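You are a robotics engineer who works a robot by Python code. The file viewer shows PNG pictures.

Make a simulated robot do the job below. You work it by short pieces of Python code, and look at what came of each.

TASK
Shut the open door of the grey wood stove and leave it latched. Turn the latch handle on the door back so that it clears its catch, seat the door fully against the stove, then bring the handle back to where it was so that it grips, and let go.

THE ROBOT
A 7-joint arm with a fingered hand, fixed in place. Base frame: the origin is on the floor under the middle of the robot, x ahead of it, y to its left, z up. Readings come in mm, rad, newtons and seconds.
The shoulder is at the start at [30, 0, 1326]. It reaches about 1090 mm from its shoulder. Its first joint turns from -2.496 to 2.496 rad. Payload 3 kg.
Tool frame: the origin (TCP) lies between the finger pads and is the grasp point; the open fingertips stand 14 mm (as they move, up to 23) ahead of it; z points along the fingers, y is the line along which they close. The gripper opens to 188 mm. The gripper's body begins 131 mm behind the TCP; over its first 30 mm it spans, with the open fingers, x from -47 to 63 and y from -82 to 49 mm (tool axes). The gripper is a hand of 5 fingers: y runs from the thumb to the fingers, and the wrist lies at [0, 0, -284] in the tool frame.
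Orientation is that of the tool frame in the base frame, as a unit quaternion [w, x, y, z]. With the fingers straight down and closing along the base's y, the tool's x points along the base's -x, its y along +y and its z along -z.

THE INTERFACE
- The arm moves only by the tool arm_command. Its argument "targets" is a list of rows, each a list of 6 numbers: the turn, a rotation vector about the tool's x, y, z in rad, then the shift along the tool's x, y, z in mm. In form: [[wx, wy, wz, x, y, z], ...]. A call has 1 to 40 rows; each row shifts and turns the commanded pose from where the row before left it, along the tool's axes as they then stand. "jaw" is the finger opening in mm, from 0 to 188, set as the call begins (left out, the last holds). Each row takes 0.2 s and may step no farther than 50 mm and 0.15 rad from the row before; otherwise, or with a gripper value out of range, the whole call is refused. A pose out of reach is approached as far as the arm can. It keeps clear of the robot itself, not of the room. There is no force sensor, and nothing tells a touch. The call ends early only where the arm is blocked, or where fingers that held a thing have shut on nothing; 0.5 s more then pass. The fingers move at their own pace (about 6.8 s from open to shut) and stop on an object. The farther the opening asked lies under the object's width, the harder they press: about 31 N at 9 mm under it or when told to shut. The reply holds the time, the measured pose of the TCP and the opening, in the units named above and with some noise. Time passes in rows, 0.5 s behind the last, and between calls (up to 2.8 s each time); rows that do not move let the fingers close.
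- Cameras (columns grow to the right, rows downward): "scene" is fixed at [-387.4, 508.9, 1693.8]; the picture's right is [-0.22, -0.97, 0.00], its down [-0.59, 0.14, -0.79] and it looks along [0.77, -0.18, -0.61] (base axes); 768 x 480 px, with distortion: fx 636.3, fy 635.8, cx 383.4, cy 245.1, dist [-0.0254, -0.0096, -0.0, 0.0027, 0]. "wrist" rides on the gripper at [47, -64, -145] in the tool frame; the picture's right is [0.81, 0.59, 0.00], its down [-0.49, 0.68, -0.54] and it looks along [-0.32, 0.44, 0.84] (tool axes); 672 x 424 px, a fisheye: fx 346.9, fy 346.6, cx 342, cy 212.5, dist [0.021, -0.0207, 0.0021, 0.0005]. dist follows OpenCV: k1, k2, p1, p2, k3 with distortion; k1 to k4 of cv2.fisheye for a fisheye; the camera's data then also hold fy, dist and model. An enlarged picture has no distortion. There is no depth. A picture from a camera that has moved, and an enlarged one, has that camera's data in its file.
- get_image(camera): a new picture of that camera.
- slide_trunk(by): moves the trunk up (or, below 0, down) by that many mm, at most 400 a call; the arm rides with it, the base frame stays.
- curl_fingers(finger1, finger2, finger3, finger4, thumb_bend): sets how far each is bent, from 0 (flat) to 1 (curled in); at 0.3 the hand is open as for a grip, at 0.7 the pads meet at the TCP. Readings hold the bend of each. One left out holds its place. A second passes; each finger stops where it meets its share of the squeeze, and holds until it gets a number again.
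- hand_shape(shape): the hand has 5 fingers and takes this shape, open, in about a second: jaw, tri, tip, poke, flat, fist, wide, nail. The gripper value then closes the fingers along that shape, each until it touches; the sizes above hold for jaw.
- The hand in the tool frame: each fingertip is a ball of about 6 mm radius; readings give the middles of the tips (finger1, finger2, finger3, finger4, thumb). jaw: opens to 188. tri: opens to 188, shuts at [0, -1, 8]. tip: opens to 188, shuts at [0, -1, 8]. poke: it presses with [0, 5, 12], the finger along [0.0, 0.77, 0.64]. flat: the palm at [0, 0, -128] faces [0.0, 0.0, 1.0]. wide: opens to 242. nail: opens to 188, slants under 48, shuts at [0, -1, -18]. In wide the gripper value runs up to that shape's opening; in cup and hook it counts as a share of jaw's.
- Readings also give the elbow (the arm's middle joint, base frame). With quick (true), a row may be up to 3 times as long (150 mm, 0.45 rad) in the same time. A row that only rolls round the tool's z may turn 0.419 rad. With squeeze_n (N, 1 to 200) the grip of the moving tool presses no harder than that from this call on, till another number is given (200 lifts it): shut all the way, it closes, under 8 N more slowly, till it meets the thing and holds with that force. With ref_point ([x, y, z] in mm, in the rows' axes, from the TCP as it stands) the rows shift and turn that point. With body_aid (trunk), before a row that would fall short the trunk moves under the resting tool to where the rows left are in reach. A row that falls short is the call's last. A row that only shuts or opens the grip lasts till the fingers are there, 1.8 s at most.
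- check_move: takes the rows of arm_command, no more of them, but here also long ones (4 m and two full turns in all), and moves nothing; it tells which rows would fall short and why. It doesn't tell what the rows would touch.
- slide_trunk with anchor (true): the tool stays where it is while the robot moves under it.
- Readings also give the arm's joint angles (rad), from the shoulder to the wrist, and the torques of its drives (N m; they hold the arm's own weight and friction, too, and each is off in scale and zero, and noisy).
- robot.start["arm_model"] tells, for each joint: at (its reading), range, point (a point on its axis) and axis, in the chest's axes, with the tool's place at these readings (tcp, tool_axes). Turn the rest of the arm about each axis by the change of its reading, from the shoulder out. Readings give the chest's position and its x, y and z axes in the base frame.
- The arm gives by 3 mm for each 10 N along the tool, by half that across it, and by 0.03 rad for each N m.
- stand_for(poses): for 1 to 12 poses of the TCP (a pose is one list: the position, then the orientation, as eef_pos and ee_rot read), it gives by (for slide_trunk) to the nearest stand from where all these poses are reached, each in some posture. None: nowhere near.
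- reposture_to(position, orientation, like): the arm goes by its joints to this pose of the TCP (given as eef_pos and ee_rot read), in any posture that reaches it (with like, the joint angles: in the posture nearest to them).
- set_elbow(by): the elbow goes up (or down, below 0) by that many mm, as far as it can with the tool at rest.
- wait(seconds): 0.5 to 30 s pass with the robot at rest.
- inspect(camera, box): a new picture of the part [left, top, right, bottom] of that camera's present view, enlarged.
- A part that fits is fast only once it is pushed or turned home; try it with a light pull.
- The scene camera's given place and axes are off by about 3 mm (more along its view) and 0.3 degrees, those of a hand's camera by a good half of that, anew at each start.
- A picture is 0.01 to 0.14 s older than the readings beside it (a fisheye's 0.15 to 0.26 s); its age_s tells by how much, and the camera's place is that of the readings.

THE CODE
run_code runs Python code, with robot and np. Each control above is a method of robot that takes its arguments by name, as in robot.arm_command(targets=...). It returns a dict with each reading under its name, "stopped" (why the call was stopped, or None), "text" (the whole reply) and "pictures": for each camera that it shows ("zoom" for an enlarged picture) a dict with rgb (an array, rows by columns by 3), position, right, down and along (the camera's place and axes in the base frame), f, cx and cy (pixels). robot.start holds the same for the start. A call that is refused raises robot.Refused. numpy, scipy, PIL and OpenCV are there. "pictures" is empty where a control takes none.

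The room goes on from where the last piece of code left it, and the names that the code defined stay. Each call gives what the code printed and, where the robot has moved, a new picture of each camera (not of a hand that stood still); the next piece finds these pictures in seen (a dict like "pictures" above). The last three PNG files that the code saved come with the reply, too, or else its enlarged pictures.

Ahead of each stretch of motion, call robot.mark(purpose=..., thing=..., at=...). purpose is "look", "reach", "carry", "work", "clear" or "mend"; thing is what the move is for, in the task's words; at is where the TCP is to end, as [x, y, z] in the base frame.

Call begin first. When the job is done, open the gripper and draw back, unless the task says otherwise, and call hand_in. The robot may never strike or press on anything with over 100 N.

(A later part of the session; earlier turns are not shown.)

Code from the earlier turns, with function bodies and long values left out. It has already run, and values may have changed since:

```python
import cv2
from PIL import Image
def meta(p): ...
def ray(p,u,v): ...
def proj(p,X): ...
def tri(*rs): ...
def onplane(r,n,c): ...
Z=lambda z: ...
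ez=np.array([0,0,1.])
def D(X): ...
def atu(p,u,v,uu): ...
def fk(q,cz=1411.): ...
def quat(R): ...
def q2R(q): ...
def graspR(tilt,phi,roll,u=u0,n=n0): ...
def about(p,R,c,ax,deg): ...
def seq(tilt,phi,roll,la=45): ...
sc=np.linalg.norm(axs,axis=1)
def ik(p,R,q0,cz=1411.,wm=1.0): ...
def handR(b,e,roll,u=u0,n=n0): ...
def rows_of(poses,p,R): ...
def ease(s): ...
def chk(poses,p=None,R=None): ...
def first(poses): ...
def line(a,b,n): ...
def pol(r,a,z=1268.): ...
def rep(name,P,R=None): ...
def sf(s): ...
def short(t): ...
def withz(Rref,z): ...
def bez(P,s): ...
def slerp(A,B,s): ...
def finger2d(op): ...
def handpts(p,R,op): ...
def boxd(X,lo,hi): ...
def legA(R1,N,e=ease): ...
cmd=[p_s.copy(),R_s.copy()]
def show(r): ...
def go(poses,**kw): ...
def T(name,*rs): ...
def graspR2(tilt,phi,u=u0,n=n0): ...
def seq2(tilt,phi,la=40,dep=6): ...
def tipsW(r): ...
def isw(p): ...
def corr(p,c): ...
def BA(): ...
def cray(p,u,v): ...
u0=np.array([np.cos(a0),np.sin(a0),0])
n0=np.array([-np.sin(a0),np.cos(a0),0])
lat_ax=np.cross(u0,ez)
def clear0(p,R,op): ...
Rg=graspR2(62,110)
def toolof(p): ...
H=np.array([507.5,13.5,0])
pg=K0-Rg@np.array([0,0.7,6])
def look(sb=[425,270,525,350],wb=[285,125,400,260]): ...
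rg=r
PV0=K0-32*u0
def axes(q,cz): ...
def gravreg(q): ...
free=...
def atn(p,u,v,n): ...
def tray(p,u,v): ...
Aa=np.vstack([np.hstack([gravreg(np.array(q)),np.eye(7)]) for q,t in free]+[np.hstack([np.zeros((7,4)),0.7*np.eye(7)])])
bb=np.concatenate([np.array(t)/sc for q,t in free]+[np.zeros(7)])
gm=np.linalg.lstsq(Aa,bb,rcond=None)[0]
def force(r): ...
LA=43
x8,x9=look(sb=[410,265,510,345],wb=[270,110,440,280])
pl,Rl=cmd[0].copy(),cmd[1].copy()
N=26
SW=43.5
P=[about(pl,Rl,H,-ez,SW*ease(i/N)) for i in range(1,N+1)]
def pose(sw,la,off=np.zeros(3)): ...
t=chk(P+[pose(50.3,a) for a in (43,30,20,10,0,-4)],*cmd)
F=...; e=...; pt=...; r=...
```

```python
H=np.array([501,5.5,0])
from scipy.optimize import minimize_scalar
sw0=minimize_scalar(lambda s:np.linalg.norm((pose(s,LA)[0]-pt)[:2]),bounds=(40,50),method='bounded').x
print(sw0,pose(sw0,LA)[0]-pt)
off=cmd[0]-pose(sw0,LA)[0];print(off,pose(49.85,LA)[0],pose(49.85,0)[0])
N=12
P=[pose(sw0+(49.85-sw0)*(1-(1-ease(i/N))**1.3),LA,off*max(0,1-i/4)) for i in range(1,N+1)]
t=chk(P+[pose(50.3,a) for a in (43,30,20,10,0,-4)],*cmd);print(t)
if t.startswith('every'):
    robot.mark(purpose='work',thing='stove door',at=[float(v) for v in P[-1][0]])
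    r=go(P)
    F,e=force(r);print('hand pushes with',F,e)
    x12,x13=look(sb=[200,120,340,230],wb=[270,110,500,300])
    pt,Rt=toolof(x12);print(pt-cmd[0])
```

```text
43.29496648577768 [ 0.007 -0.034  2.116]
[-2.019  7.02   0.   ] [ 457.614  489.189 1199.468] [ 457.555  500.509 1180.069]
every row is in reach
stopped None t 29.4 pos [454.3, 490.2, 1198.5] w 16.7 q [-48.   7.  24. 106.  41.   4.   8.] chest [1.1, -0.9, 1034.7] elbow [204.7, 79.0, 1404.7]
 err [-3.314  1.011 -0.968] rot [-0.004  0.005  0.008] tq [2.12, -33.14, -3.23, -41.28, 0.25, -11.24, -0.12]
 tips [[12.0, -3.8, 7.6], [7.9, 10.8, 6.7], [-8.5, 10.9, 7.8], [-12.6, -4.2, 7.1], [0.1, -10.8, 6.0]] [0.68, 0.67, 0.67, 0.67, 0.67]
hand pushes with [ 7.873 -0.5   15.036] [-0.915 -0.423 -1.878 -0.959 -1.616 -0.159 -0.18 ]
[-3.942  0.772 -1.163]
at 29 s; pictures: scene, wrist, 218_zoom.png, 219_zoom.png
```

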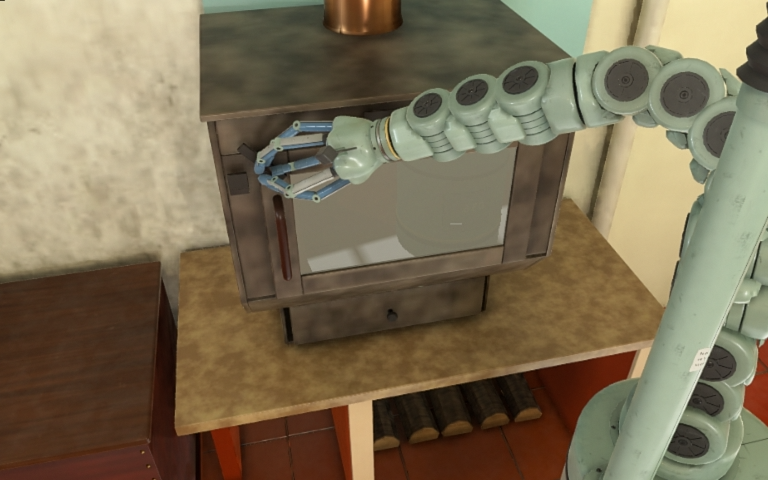

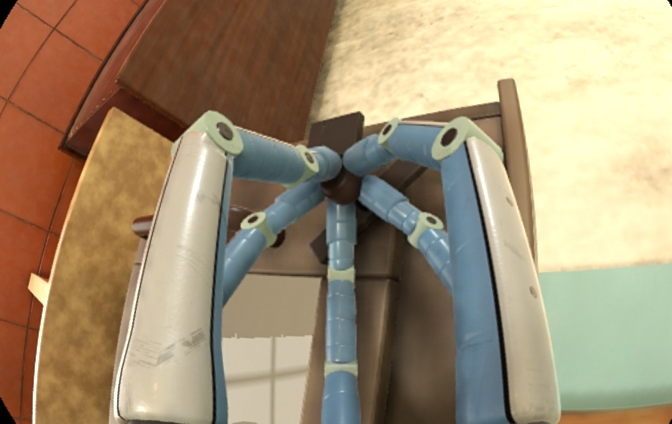

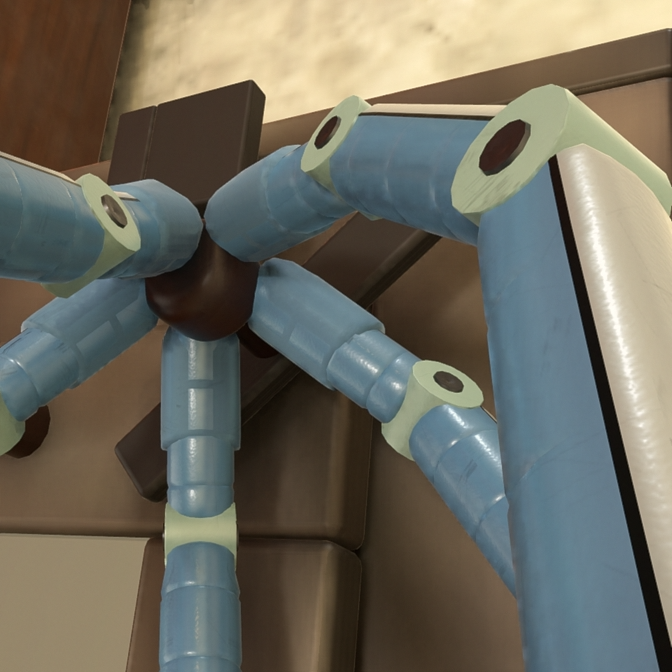

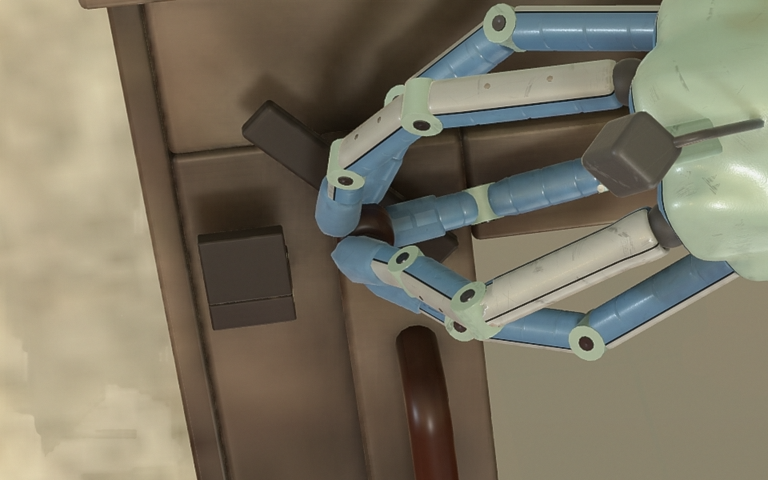

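```python
print('tail bot outer',tri(cray(x12,114,449),cray(x13,441,263)))
print('lip top left front',tri(cray(x12,252,80),cray(x13,199,243)))
print('lip top left back',tri(cray(x12,266,94),cray(x13,199,234)))
print('lip bot left front',tri(cray(x12,120,114),cray(x13,213,330)))
print('glass corner',tri(cray(x12,147,540),cray(x13,475,238)))
v1=Z(robot.inspect(camera='scene',box=[240,270,330,325]))
v2=Z(robot.inspect(camera='scene',box=[475,230,565,285]))
v3=Z(robot.inspect(camera='wrist',box=[350,190,460,330]))
```

```text
tail bot outer (array([ 477.624,  468.224, 1167.644]), [1.6, 1.6])
lip top left front (array([ 476.734,  552.216, 1188.747]), [1.0, 1.0])
lip top left back (array([ 482.028,  551.97 , 1189.408]), [0.9, 0.9])
lip bot left front (array([ 476.253,  552.388, 1152.448]), [1.2, 1.2])
glass corner (array([ 498.702,  453.871, 1163.913]), [1.6, 1.6])
at 29 s; pictures: 221_zoom.png, 222_zoom.png, 223_zoom.png
```

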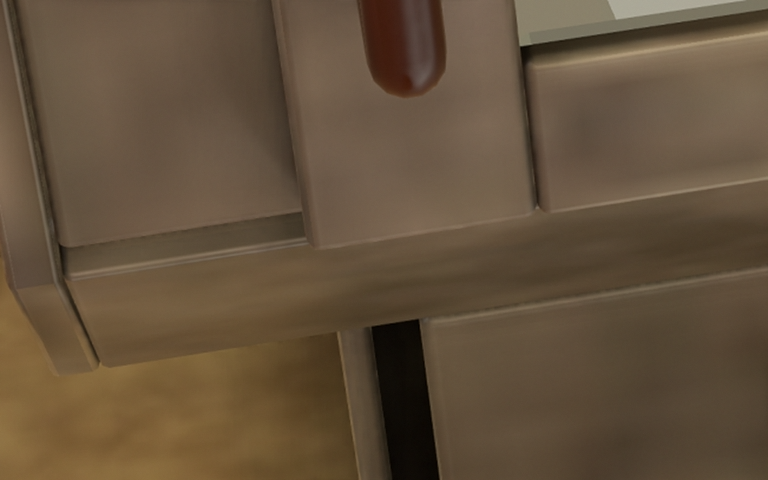

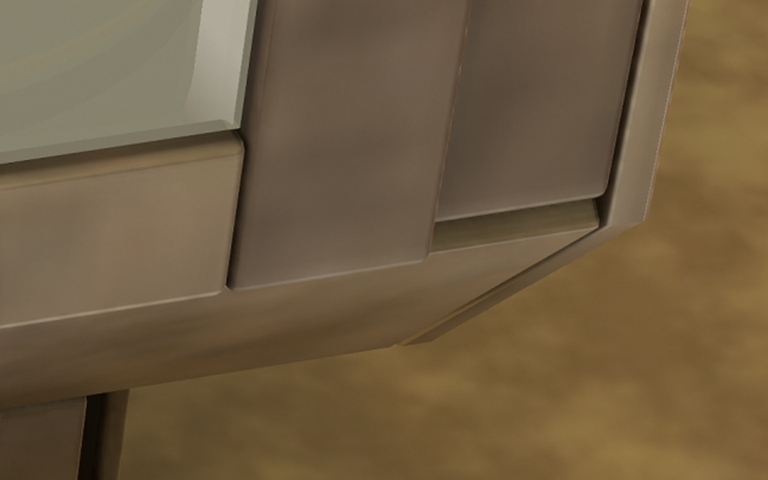

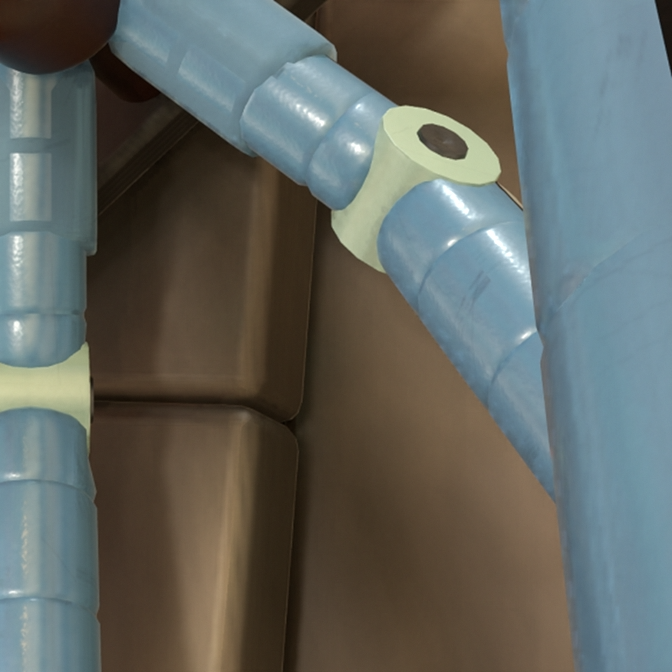

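```python
def hz(p,u,v,z): return onplane(cray(p,u,v),ez,z)
def ang(a,b): return np.degrees(np.arctan2(*(a-b)[[1,0]]))
dl=hz(v1,322,248,909);dr=hz(v2,420,261,909);print('door',dl,dr,ang(dl,dr))
ll=hz(v1,300,241,903);lr=hz(v2,436,252,903);print('ledge',ll,lr,ang(ll,lr))
ll=hz(v1,298,212,903);lr=hz(v2,440,221,903);print('face',ll,lr,ang(ll,lr))
def up(p,box,k=4,g=0.6):
    im=p['rgb'][box[1]:box[3],box[0]:box[2]].astype(float)/255
    return cv2.resize((im**g*255).astype(np.uint8),None,fx=k,fy=k,interpolation=cv2.INTER_CUBIC)
Image.fromarray(np.hstack([up(v1,[260,190,370,280]),up(v2,[380,200,490,290])])).save('cmp.png')
```

```text
door [495.788 502.    909.   ] [497.881  16.29  909.   ] 90.24685152705553
ledge [505.952 506.405 903.   ] [506.969   7.56  903.   ] 90.11681917456072
face [515.562 505.935 903.   ] [517.664   1.964 903.   ] 90.23897390981382
at 29 s; pictures: cmp.png
```

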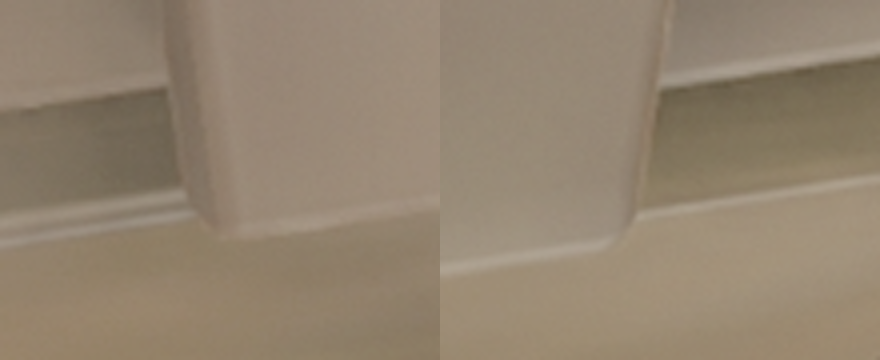

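```python
N=10
P=[pose(49.85+0.15*min(1,i/3),LA+(16-LA)*ease(i/N)) for i in range(1,N+1)]
robot.mark(purpose='work',thing='latch handle on the stove door',at=[float(v) for v in pose(50,0)[0]])
r=go(P)
F,e=force(r);print('hand pushes with',F,e)
x14,x15=look(sb=[210,135,310,215],wb=[270,90,460,280])
pt,Rt=toolof(x14);print(pt-cmd[0])
```

```text
stopped None t 31.8 pos [454.2, 497.1, 1189.3] w 16.7 q [-22.  17. -35.  59.  41.  56.  46.] chest [0.9, -1.3, 1034.7] elbow [149.7, 200.9, 1415.1]
 err [-4.657 -1.061  1.064] rot [-0.004  0.005  0.003] tq [1.72, -20.84, 10.42, -19.31, -0.21, -13.18, -0.14]
 tips [[12.0, -3.8, 7.6], [7.9, 10.8, 6.7], [-8.5, 10.9, 7.8], [-12.6, -4.2, 7.1], [0.1, -10.8, 6.0]] [0.68, 0.67, 0.67, 0.67, 0.67]
hand pushes with [10.916  5.776  6.928] [-0.456  0.081  0.44   0.514 -0.114 -0.144 -0.2  ]
[-6.036 -1.234  1.302]
at 32 s; pictures: scene, wrist, 225_zoom.png, 226_zoom.png
```

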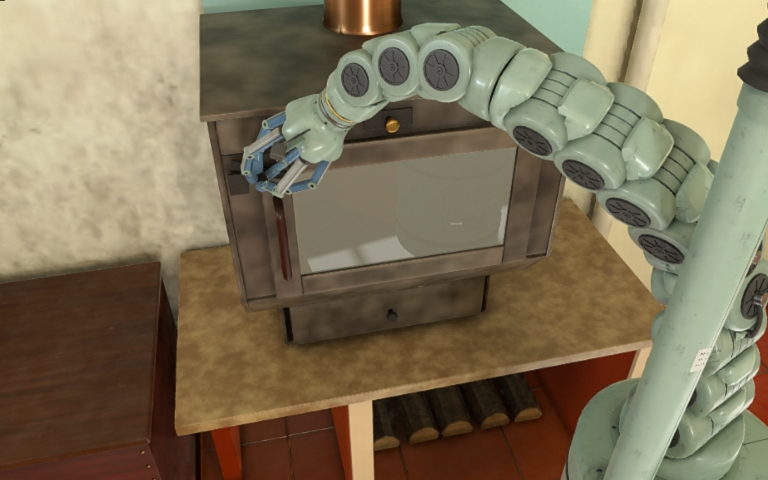

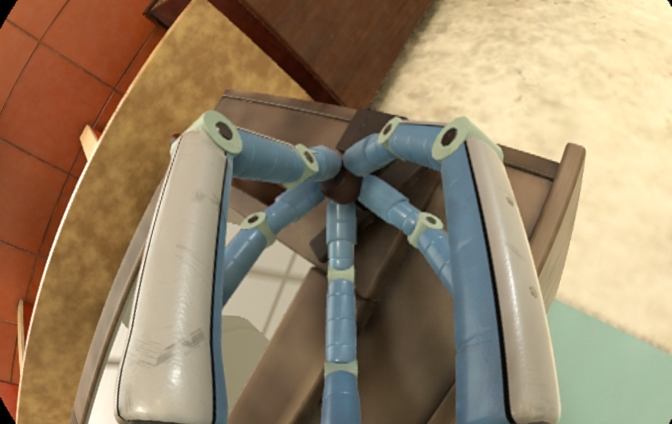

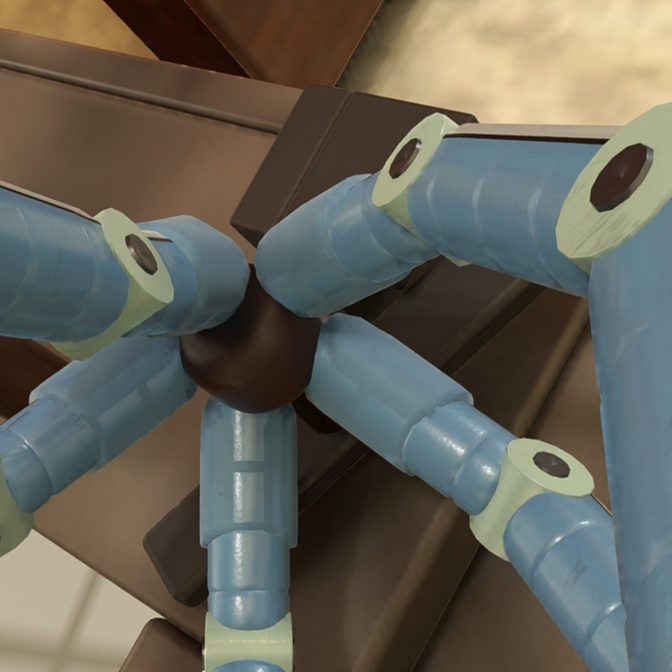

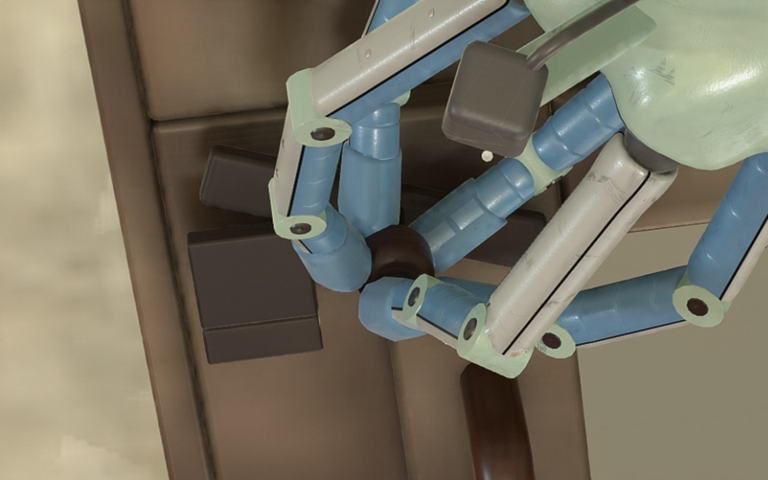

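```python
N=7
P=[pose(50.0,16+(-1.5-16)*ease(i/N),np.array([0,-0.7,0])*i/N) for i in range(1,N+1)]
print(chk(P,*cmd))
r=go(P)
F,e=force(r);print('hand pushes with',F,e)
x16,x17=look(sb=[210,135,310,215],wb=[270,90,460,280])
pt,Rt=toolof(x16);print(pt-cmd[0],pt,pg)
```

```text
every row is in reach
stopped None t 33.4 pos [453.3, 500.9, 1182.6] w 16.7 q [-17.  47. -39.  -9.  14. 102.  66.] chest [-0.3, -0.1, 1035.3] elbow [228.0, 240.0, 1366.1]
 err [-5.551  0.867  3.325] rot [0.004 0.011 0.003] tq [1.77, -21.25, 10.04, -11.56, -2.92, -6.05, -0.12]
 tips [[12.0, -3.8, 7.6], [7.9, 10.8, 6.7], [-8.5, 10.9, 7.8], [-12.6, -4.2, 7.1], [0.1, -10.8, 6.0]] [0.68, 0.67, 0.67, 0.67, 0.67]
hand pushes with [8.436 1.727 4.793] [-0.828  0.161  0.009  0.045 -0.398  0.096 -0.179]
[-5.212  0.027  2.989] [ 453.638  500.06  1182.264] [  94.623  291.469 1180.069]
at 33 s; pictures: scene, wrist, 230_zoom.png, 231_zoom.png
```

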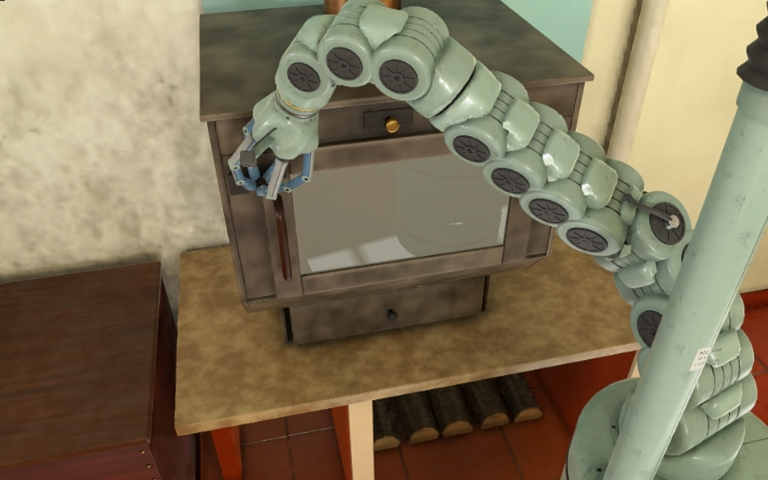

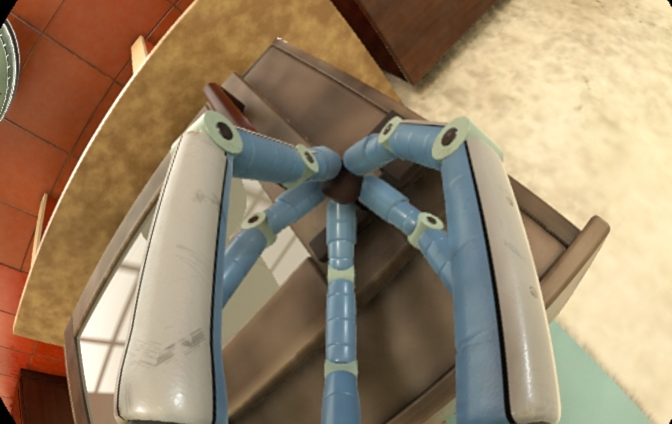

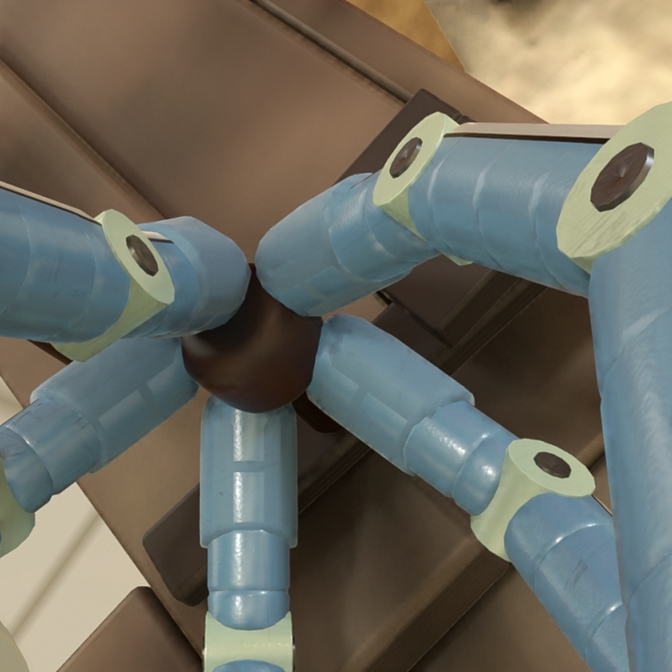

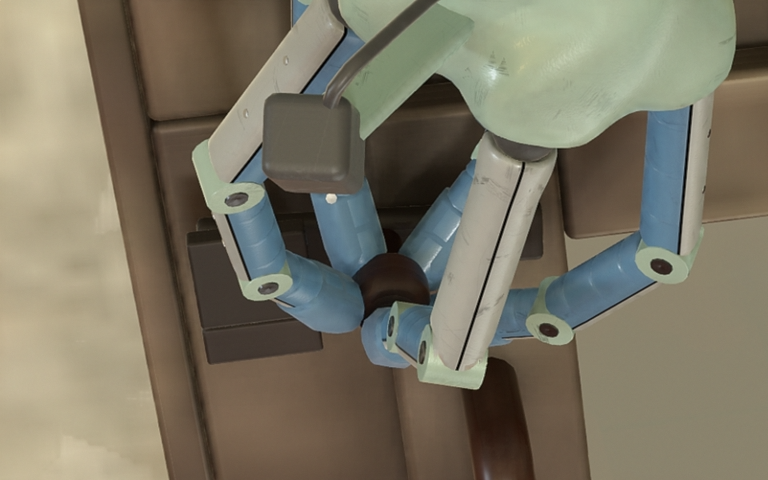

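```python
p0,R0=cmd[0].copy(),cmd[1].copy()
P=[(p0+np.array([-1.0,0,-4.0])*i/3,R0) for i in range(1,4)]
print(chk(P,*cmd))
r=go(P)
F,e=force(r);print('hand pushes with',F,e)
x18,x19=look(sb=[210,135,310,215],wb=[270,90,460,280])
pt,Rt=toolof(x18);print(pt-cmd[0],pt,pg)
```

```text
every row is in reach
stopped None t 34.3 pos [454.3, 500.4, 1179.9] w 16.8 q [-19.  42. -38.   2.  16.  96.  64.] chest [-0.6, -0.2, 1035.6] elbow [215.1, 237.0, 1376.9]
 err [-3.551  0.367  4.625] rot [0.003 0.004 0.006] tq [1.81, -12.08, 8.03, -5.65, -2.15, -3.62, 0.0]
 tips [[12.0, -3.8, 7.6], [7.9, 10.8, 6.7], [-8.5, 10.9, 7.8], [-12.6, -4.2, 7.1], [0.1, -10.8, 6.0]] [0.68, 0.67, 0.67, 0.68, 0.67]
hand pushes with [ 7.829  1.247 -0.404] [-0.716  0.308  0.481 -0.075 -0.237  0.095 -0.059]
[-3.047 -0.011  5.581] [ 454.803  500.022 1180.856] [  94.623  291.469 1180.069]
at 34 s; pictures: scene, wrist, 235_zoom.png, 236_zoom.png
```

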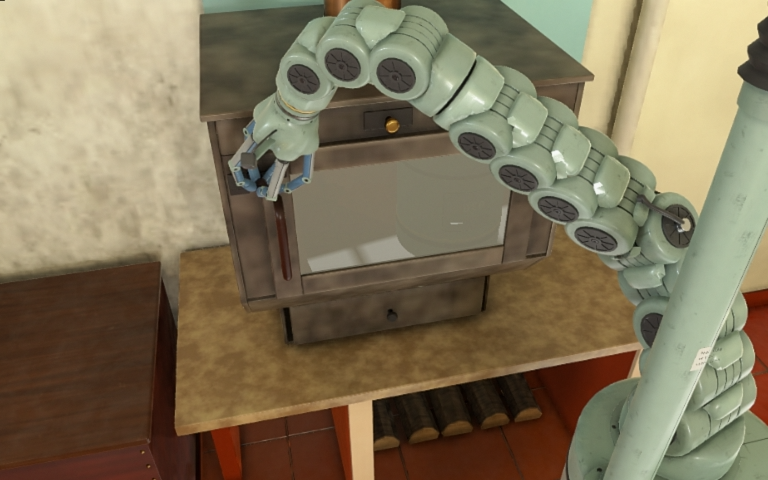

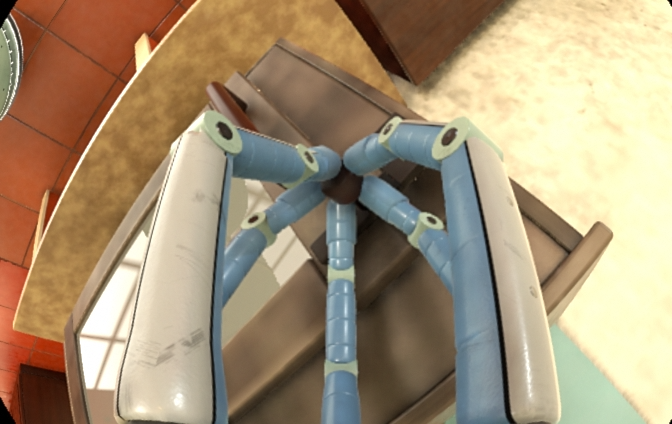

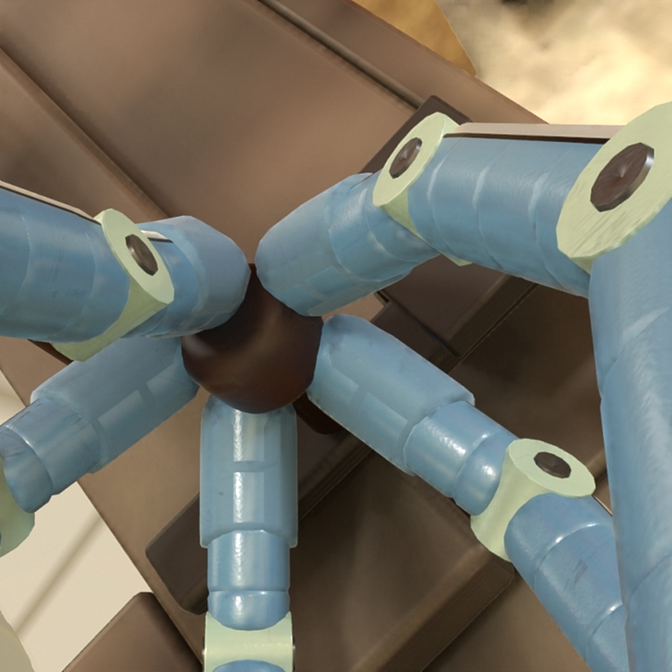

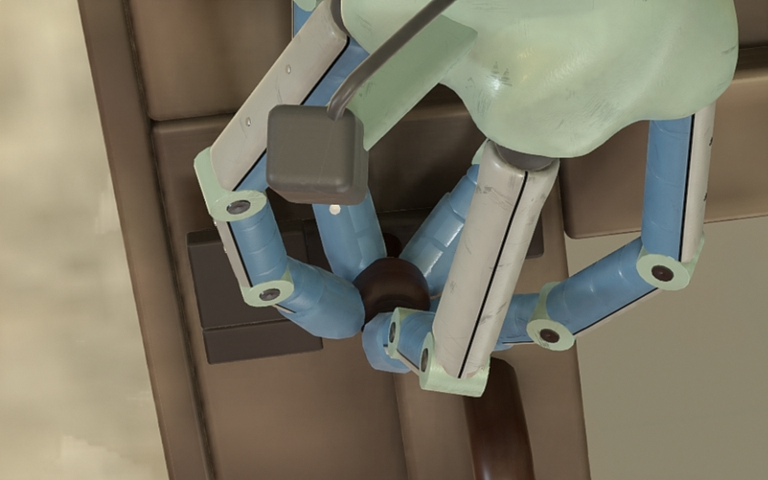

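```python
R0=cmd[1].copy();pr=np.array([454.0,500.2,1179.5]);zt=R0[:,2]
P1=[((cmd[0]+pr)/2,R0),(pr,R0),(pr,R0),(pr,R0)]+[(pr-d*zt,R0) for d in (3,9,18,28)]
pe=np.array([330,440,1245.]);N=9
P2=[(bez([P1[-1][0],P1[-1][0]-35*zt+[-15,0,0],pe],ease(i/N)),R0) for i in range(1,N+1)]
t=chk(P1+P2,*cmd);print(t)
if t.startswith('every'):
    robot.mark(purpose='clear',thing='latch handle on the stove door',at=[float(v) for v in pe])
    r=go(P1,jaw=30)
    if r['stopped'] is None and r['gripper_width']>26:
        r=go(P2,jaw=80)
    f1=Z(robot.inspect(camera='scene',box=[210,135,310,215]))
    f2=Z(robot.inspect(camera='scene',box=[240,270,330,325]))
    w=robot.get_image(camera='wrist')['pictures']['wrist'];c=proj(w,[480,510,1180])[0]
    f3=Z(robot.inspect(camera='wrist',box=[int(c[0]-70),int(c[1]-70),int(c[0]+70),int(c[1]+70)]))
```

```text
every row is in reach
stopped None t 36.4 pos [441.3, 492.1, 1202.8] w 31.0 q [-22.  40. -34.   2.  14.  99.  63.] chest [0.0, 0.1, 1035.1] elbow [202.5, 235.4, 1391.9]
 err [ 0.381 -0.155 -0.147] rot [ 0.002  0.003 -0.001] tq [-1.1, -13.75, 3.61, -4.35, -0.49, -0.56, 0.14]
 tips [[20.3, -7.4, 7.1], [11.8, 17.0, 6.9], [-12.3, 17.2, 7.1], [-20.1, -6.0, 7.3], [0.6, -21.4, 6.8]] [0.64, 0.64, 0.64, 0.64, 0.63]
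stopped None t 39.5 pos [327.9, 439.7, 1244.2] w 79.9 q [-52.  14. -16.  48.  -0.  87.  64.] chest [0.5, -0.2, 1035.4] elbow [79.1, 174.1, 1463.5]
 err [-2.1 -0.3 -0.8] rot [ 0.001 -0.001  0.003] tq [-0.37, -9.23, 1.12, -3.22, -0.41, -0.77, 0.03]
 tips [[43.5, -14.5, 7.1], [26.8, 36.4, 7.0], [-26.5, 36.9, 6.7], [-45.0, -14.1, 7.2], [-0.2, -46.0, 6.9]] [0.53, 0.53, 0.53, 0.53, 0.53]
at 39 s; pictures: scene, wrist, 241_zoom.png, 242_zoom.png, 244_zoom.png
```

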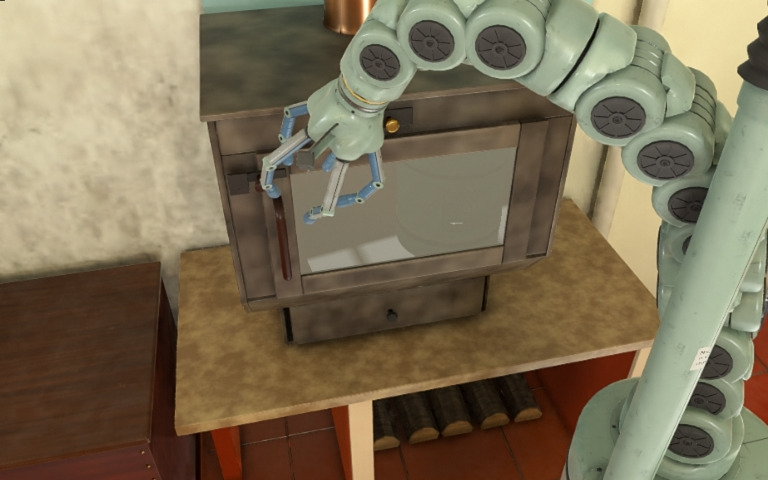

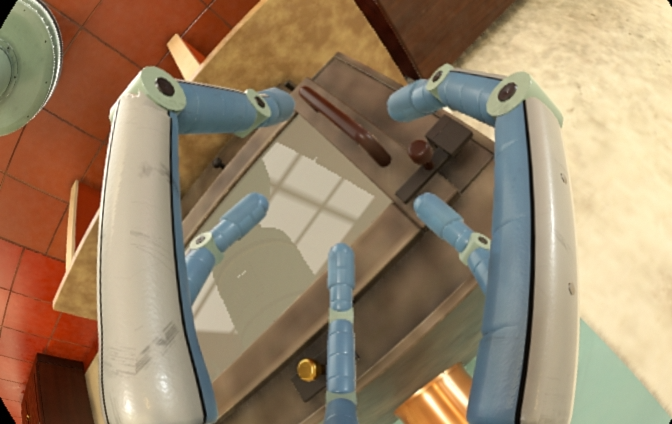

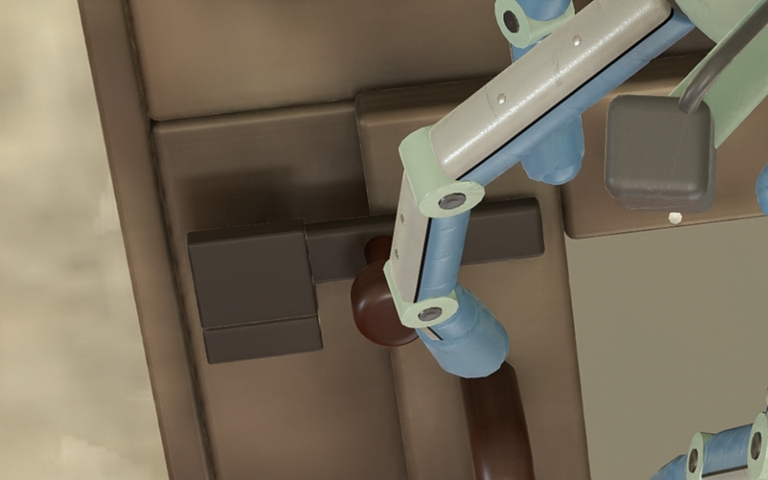

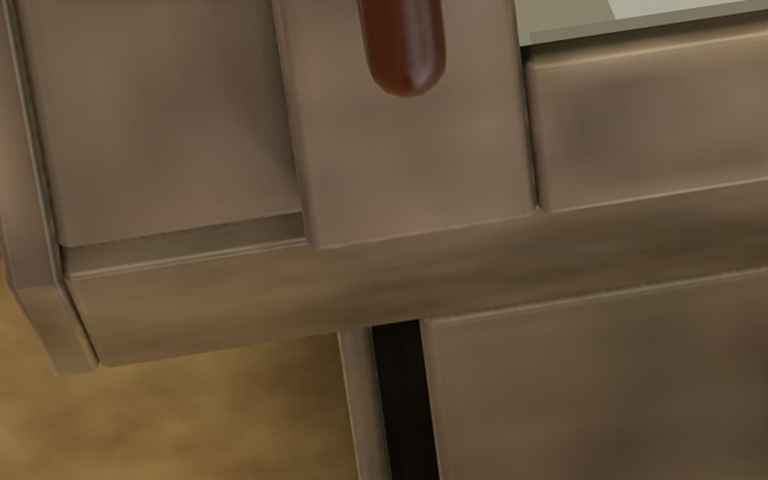

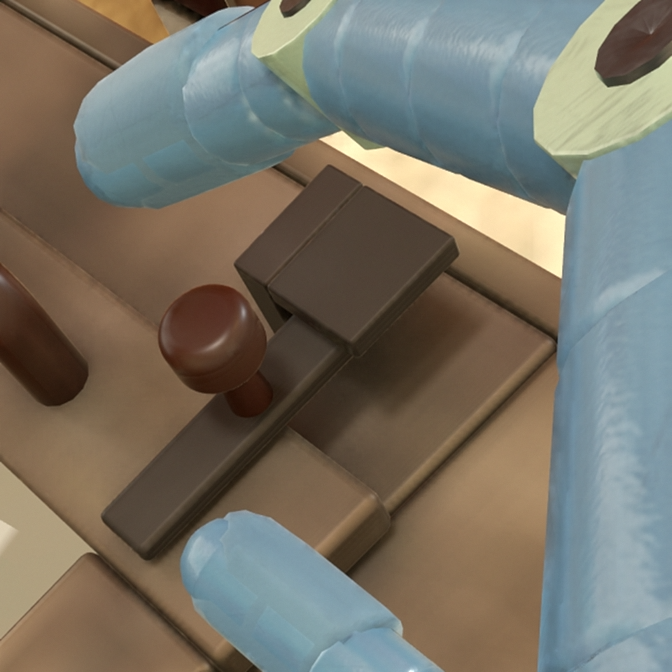

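Request:
hand_in()

```text
Handed in.
```

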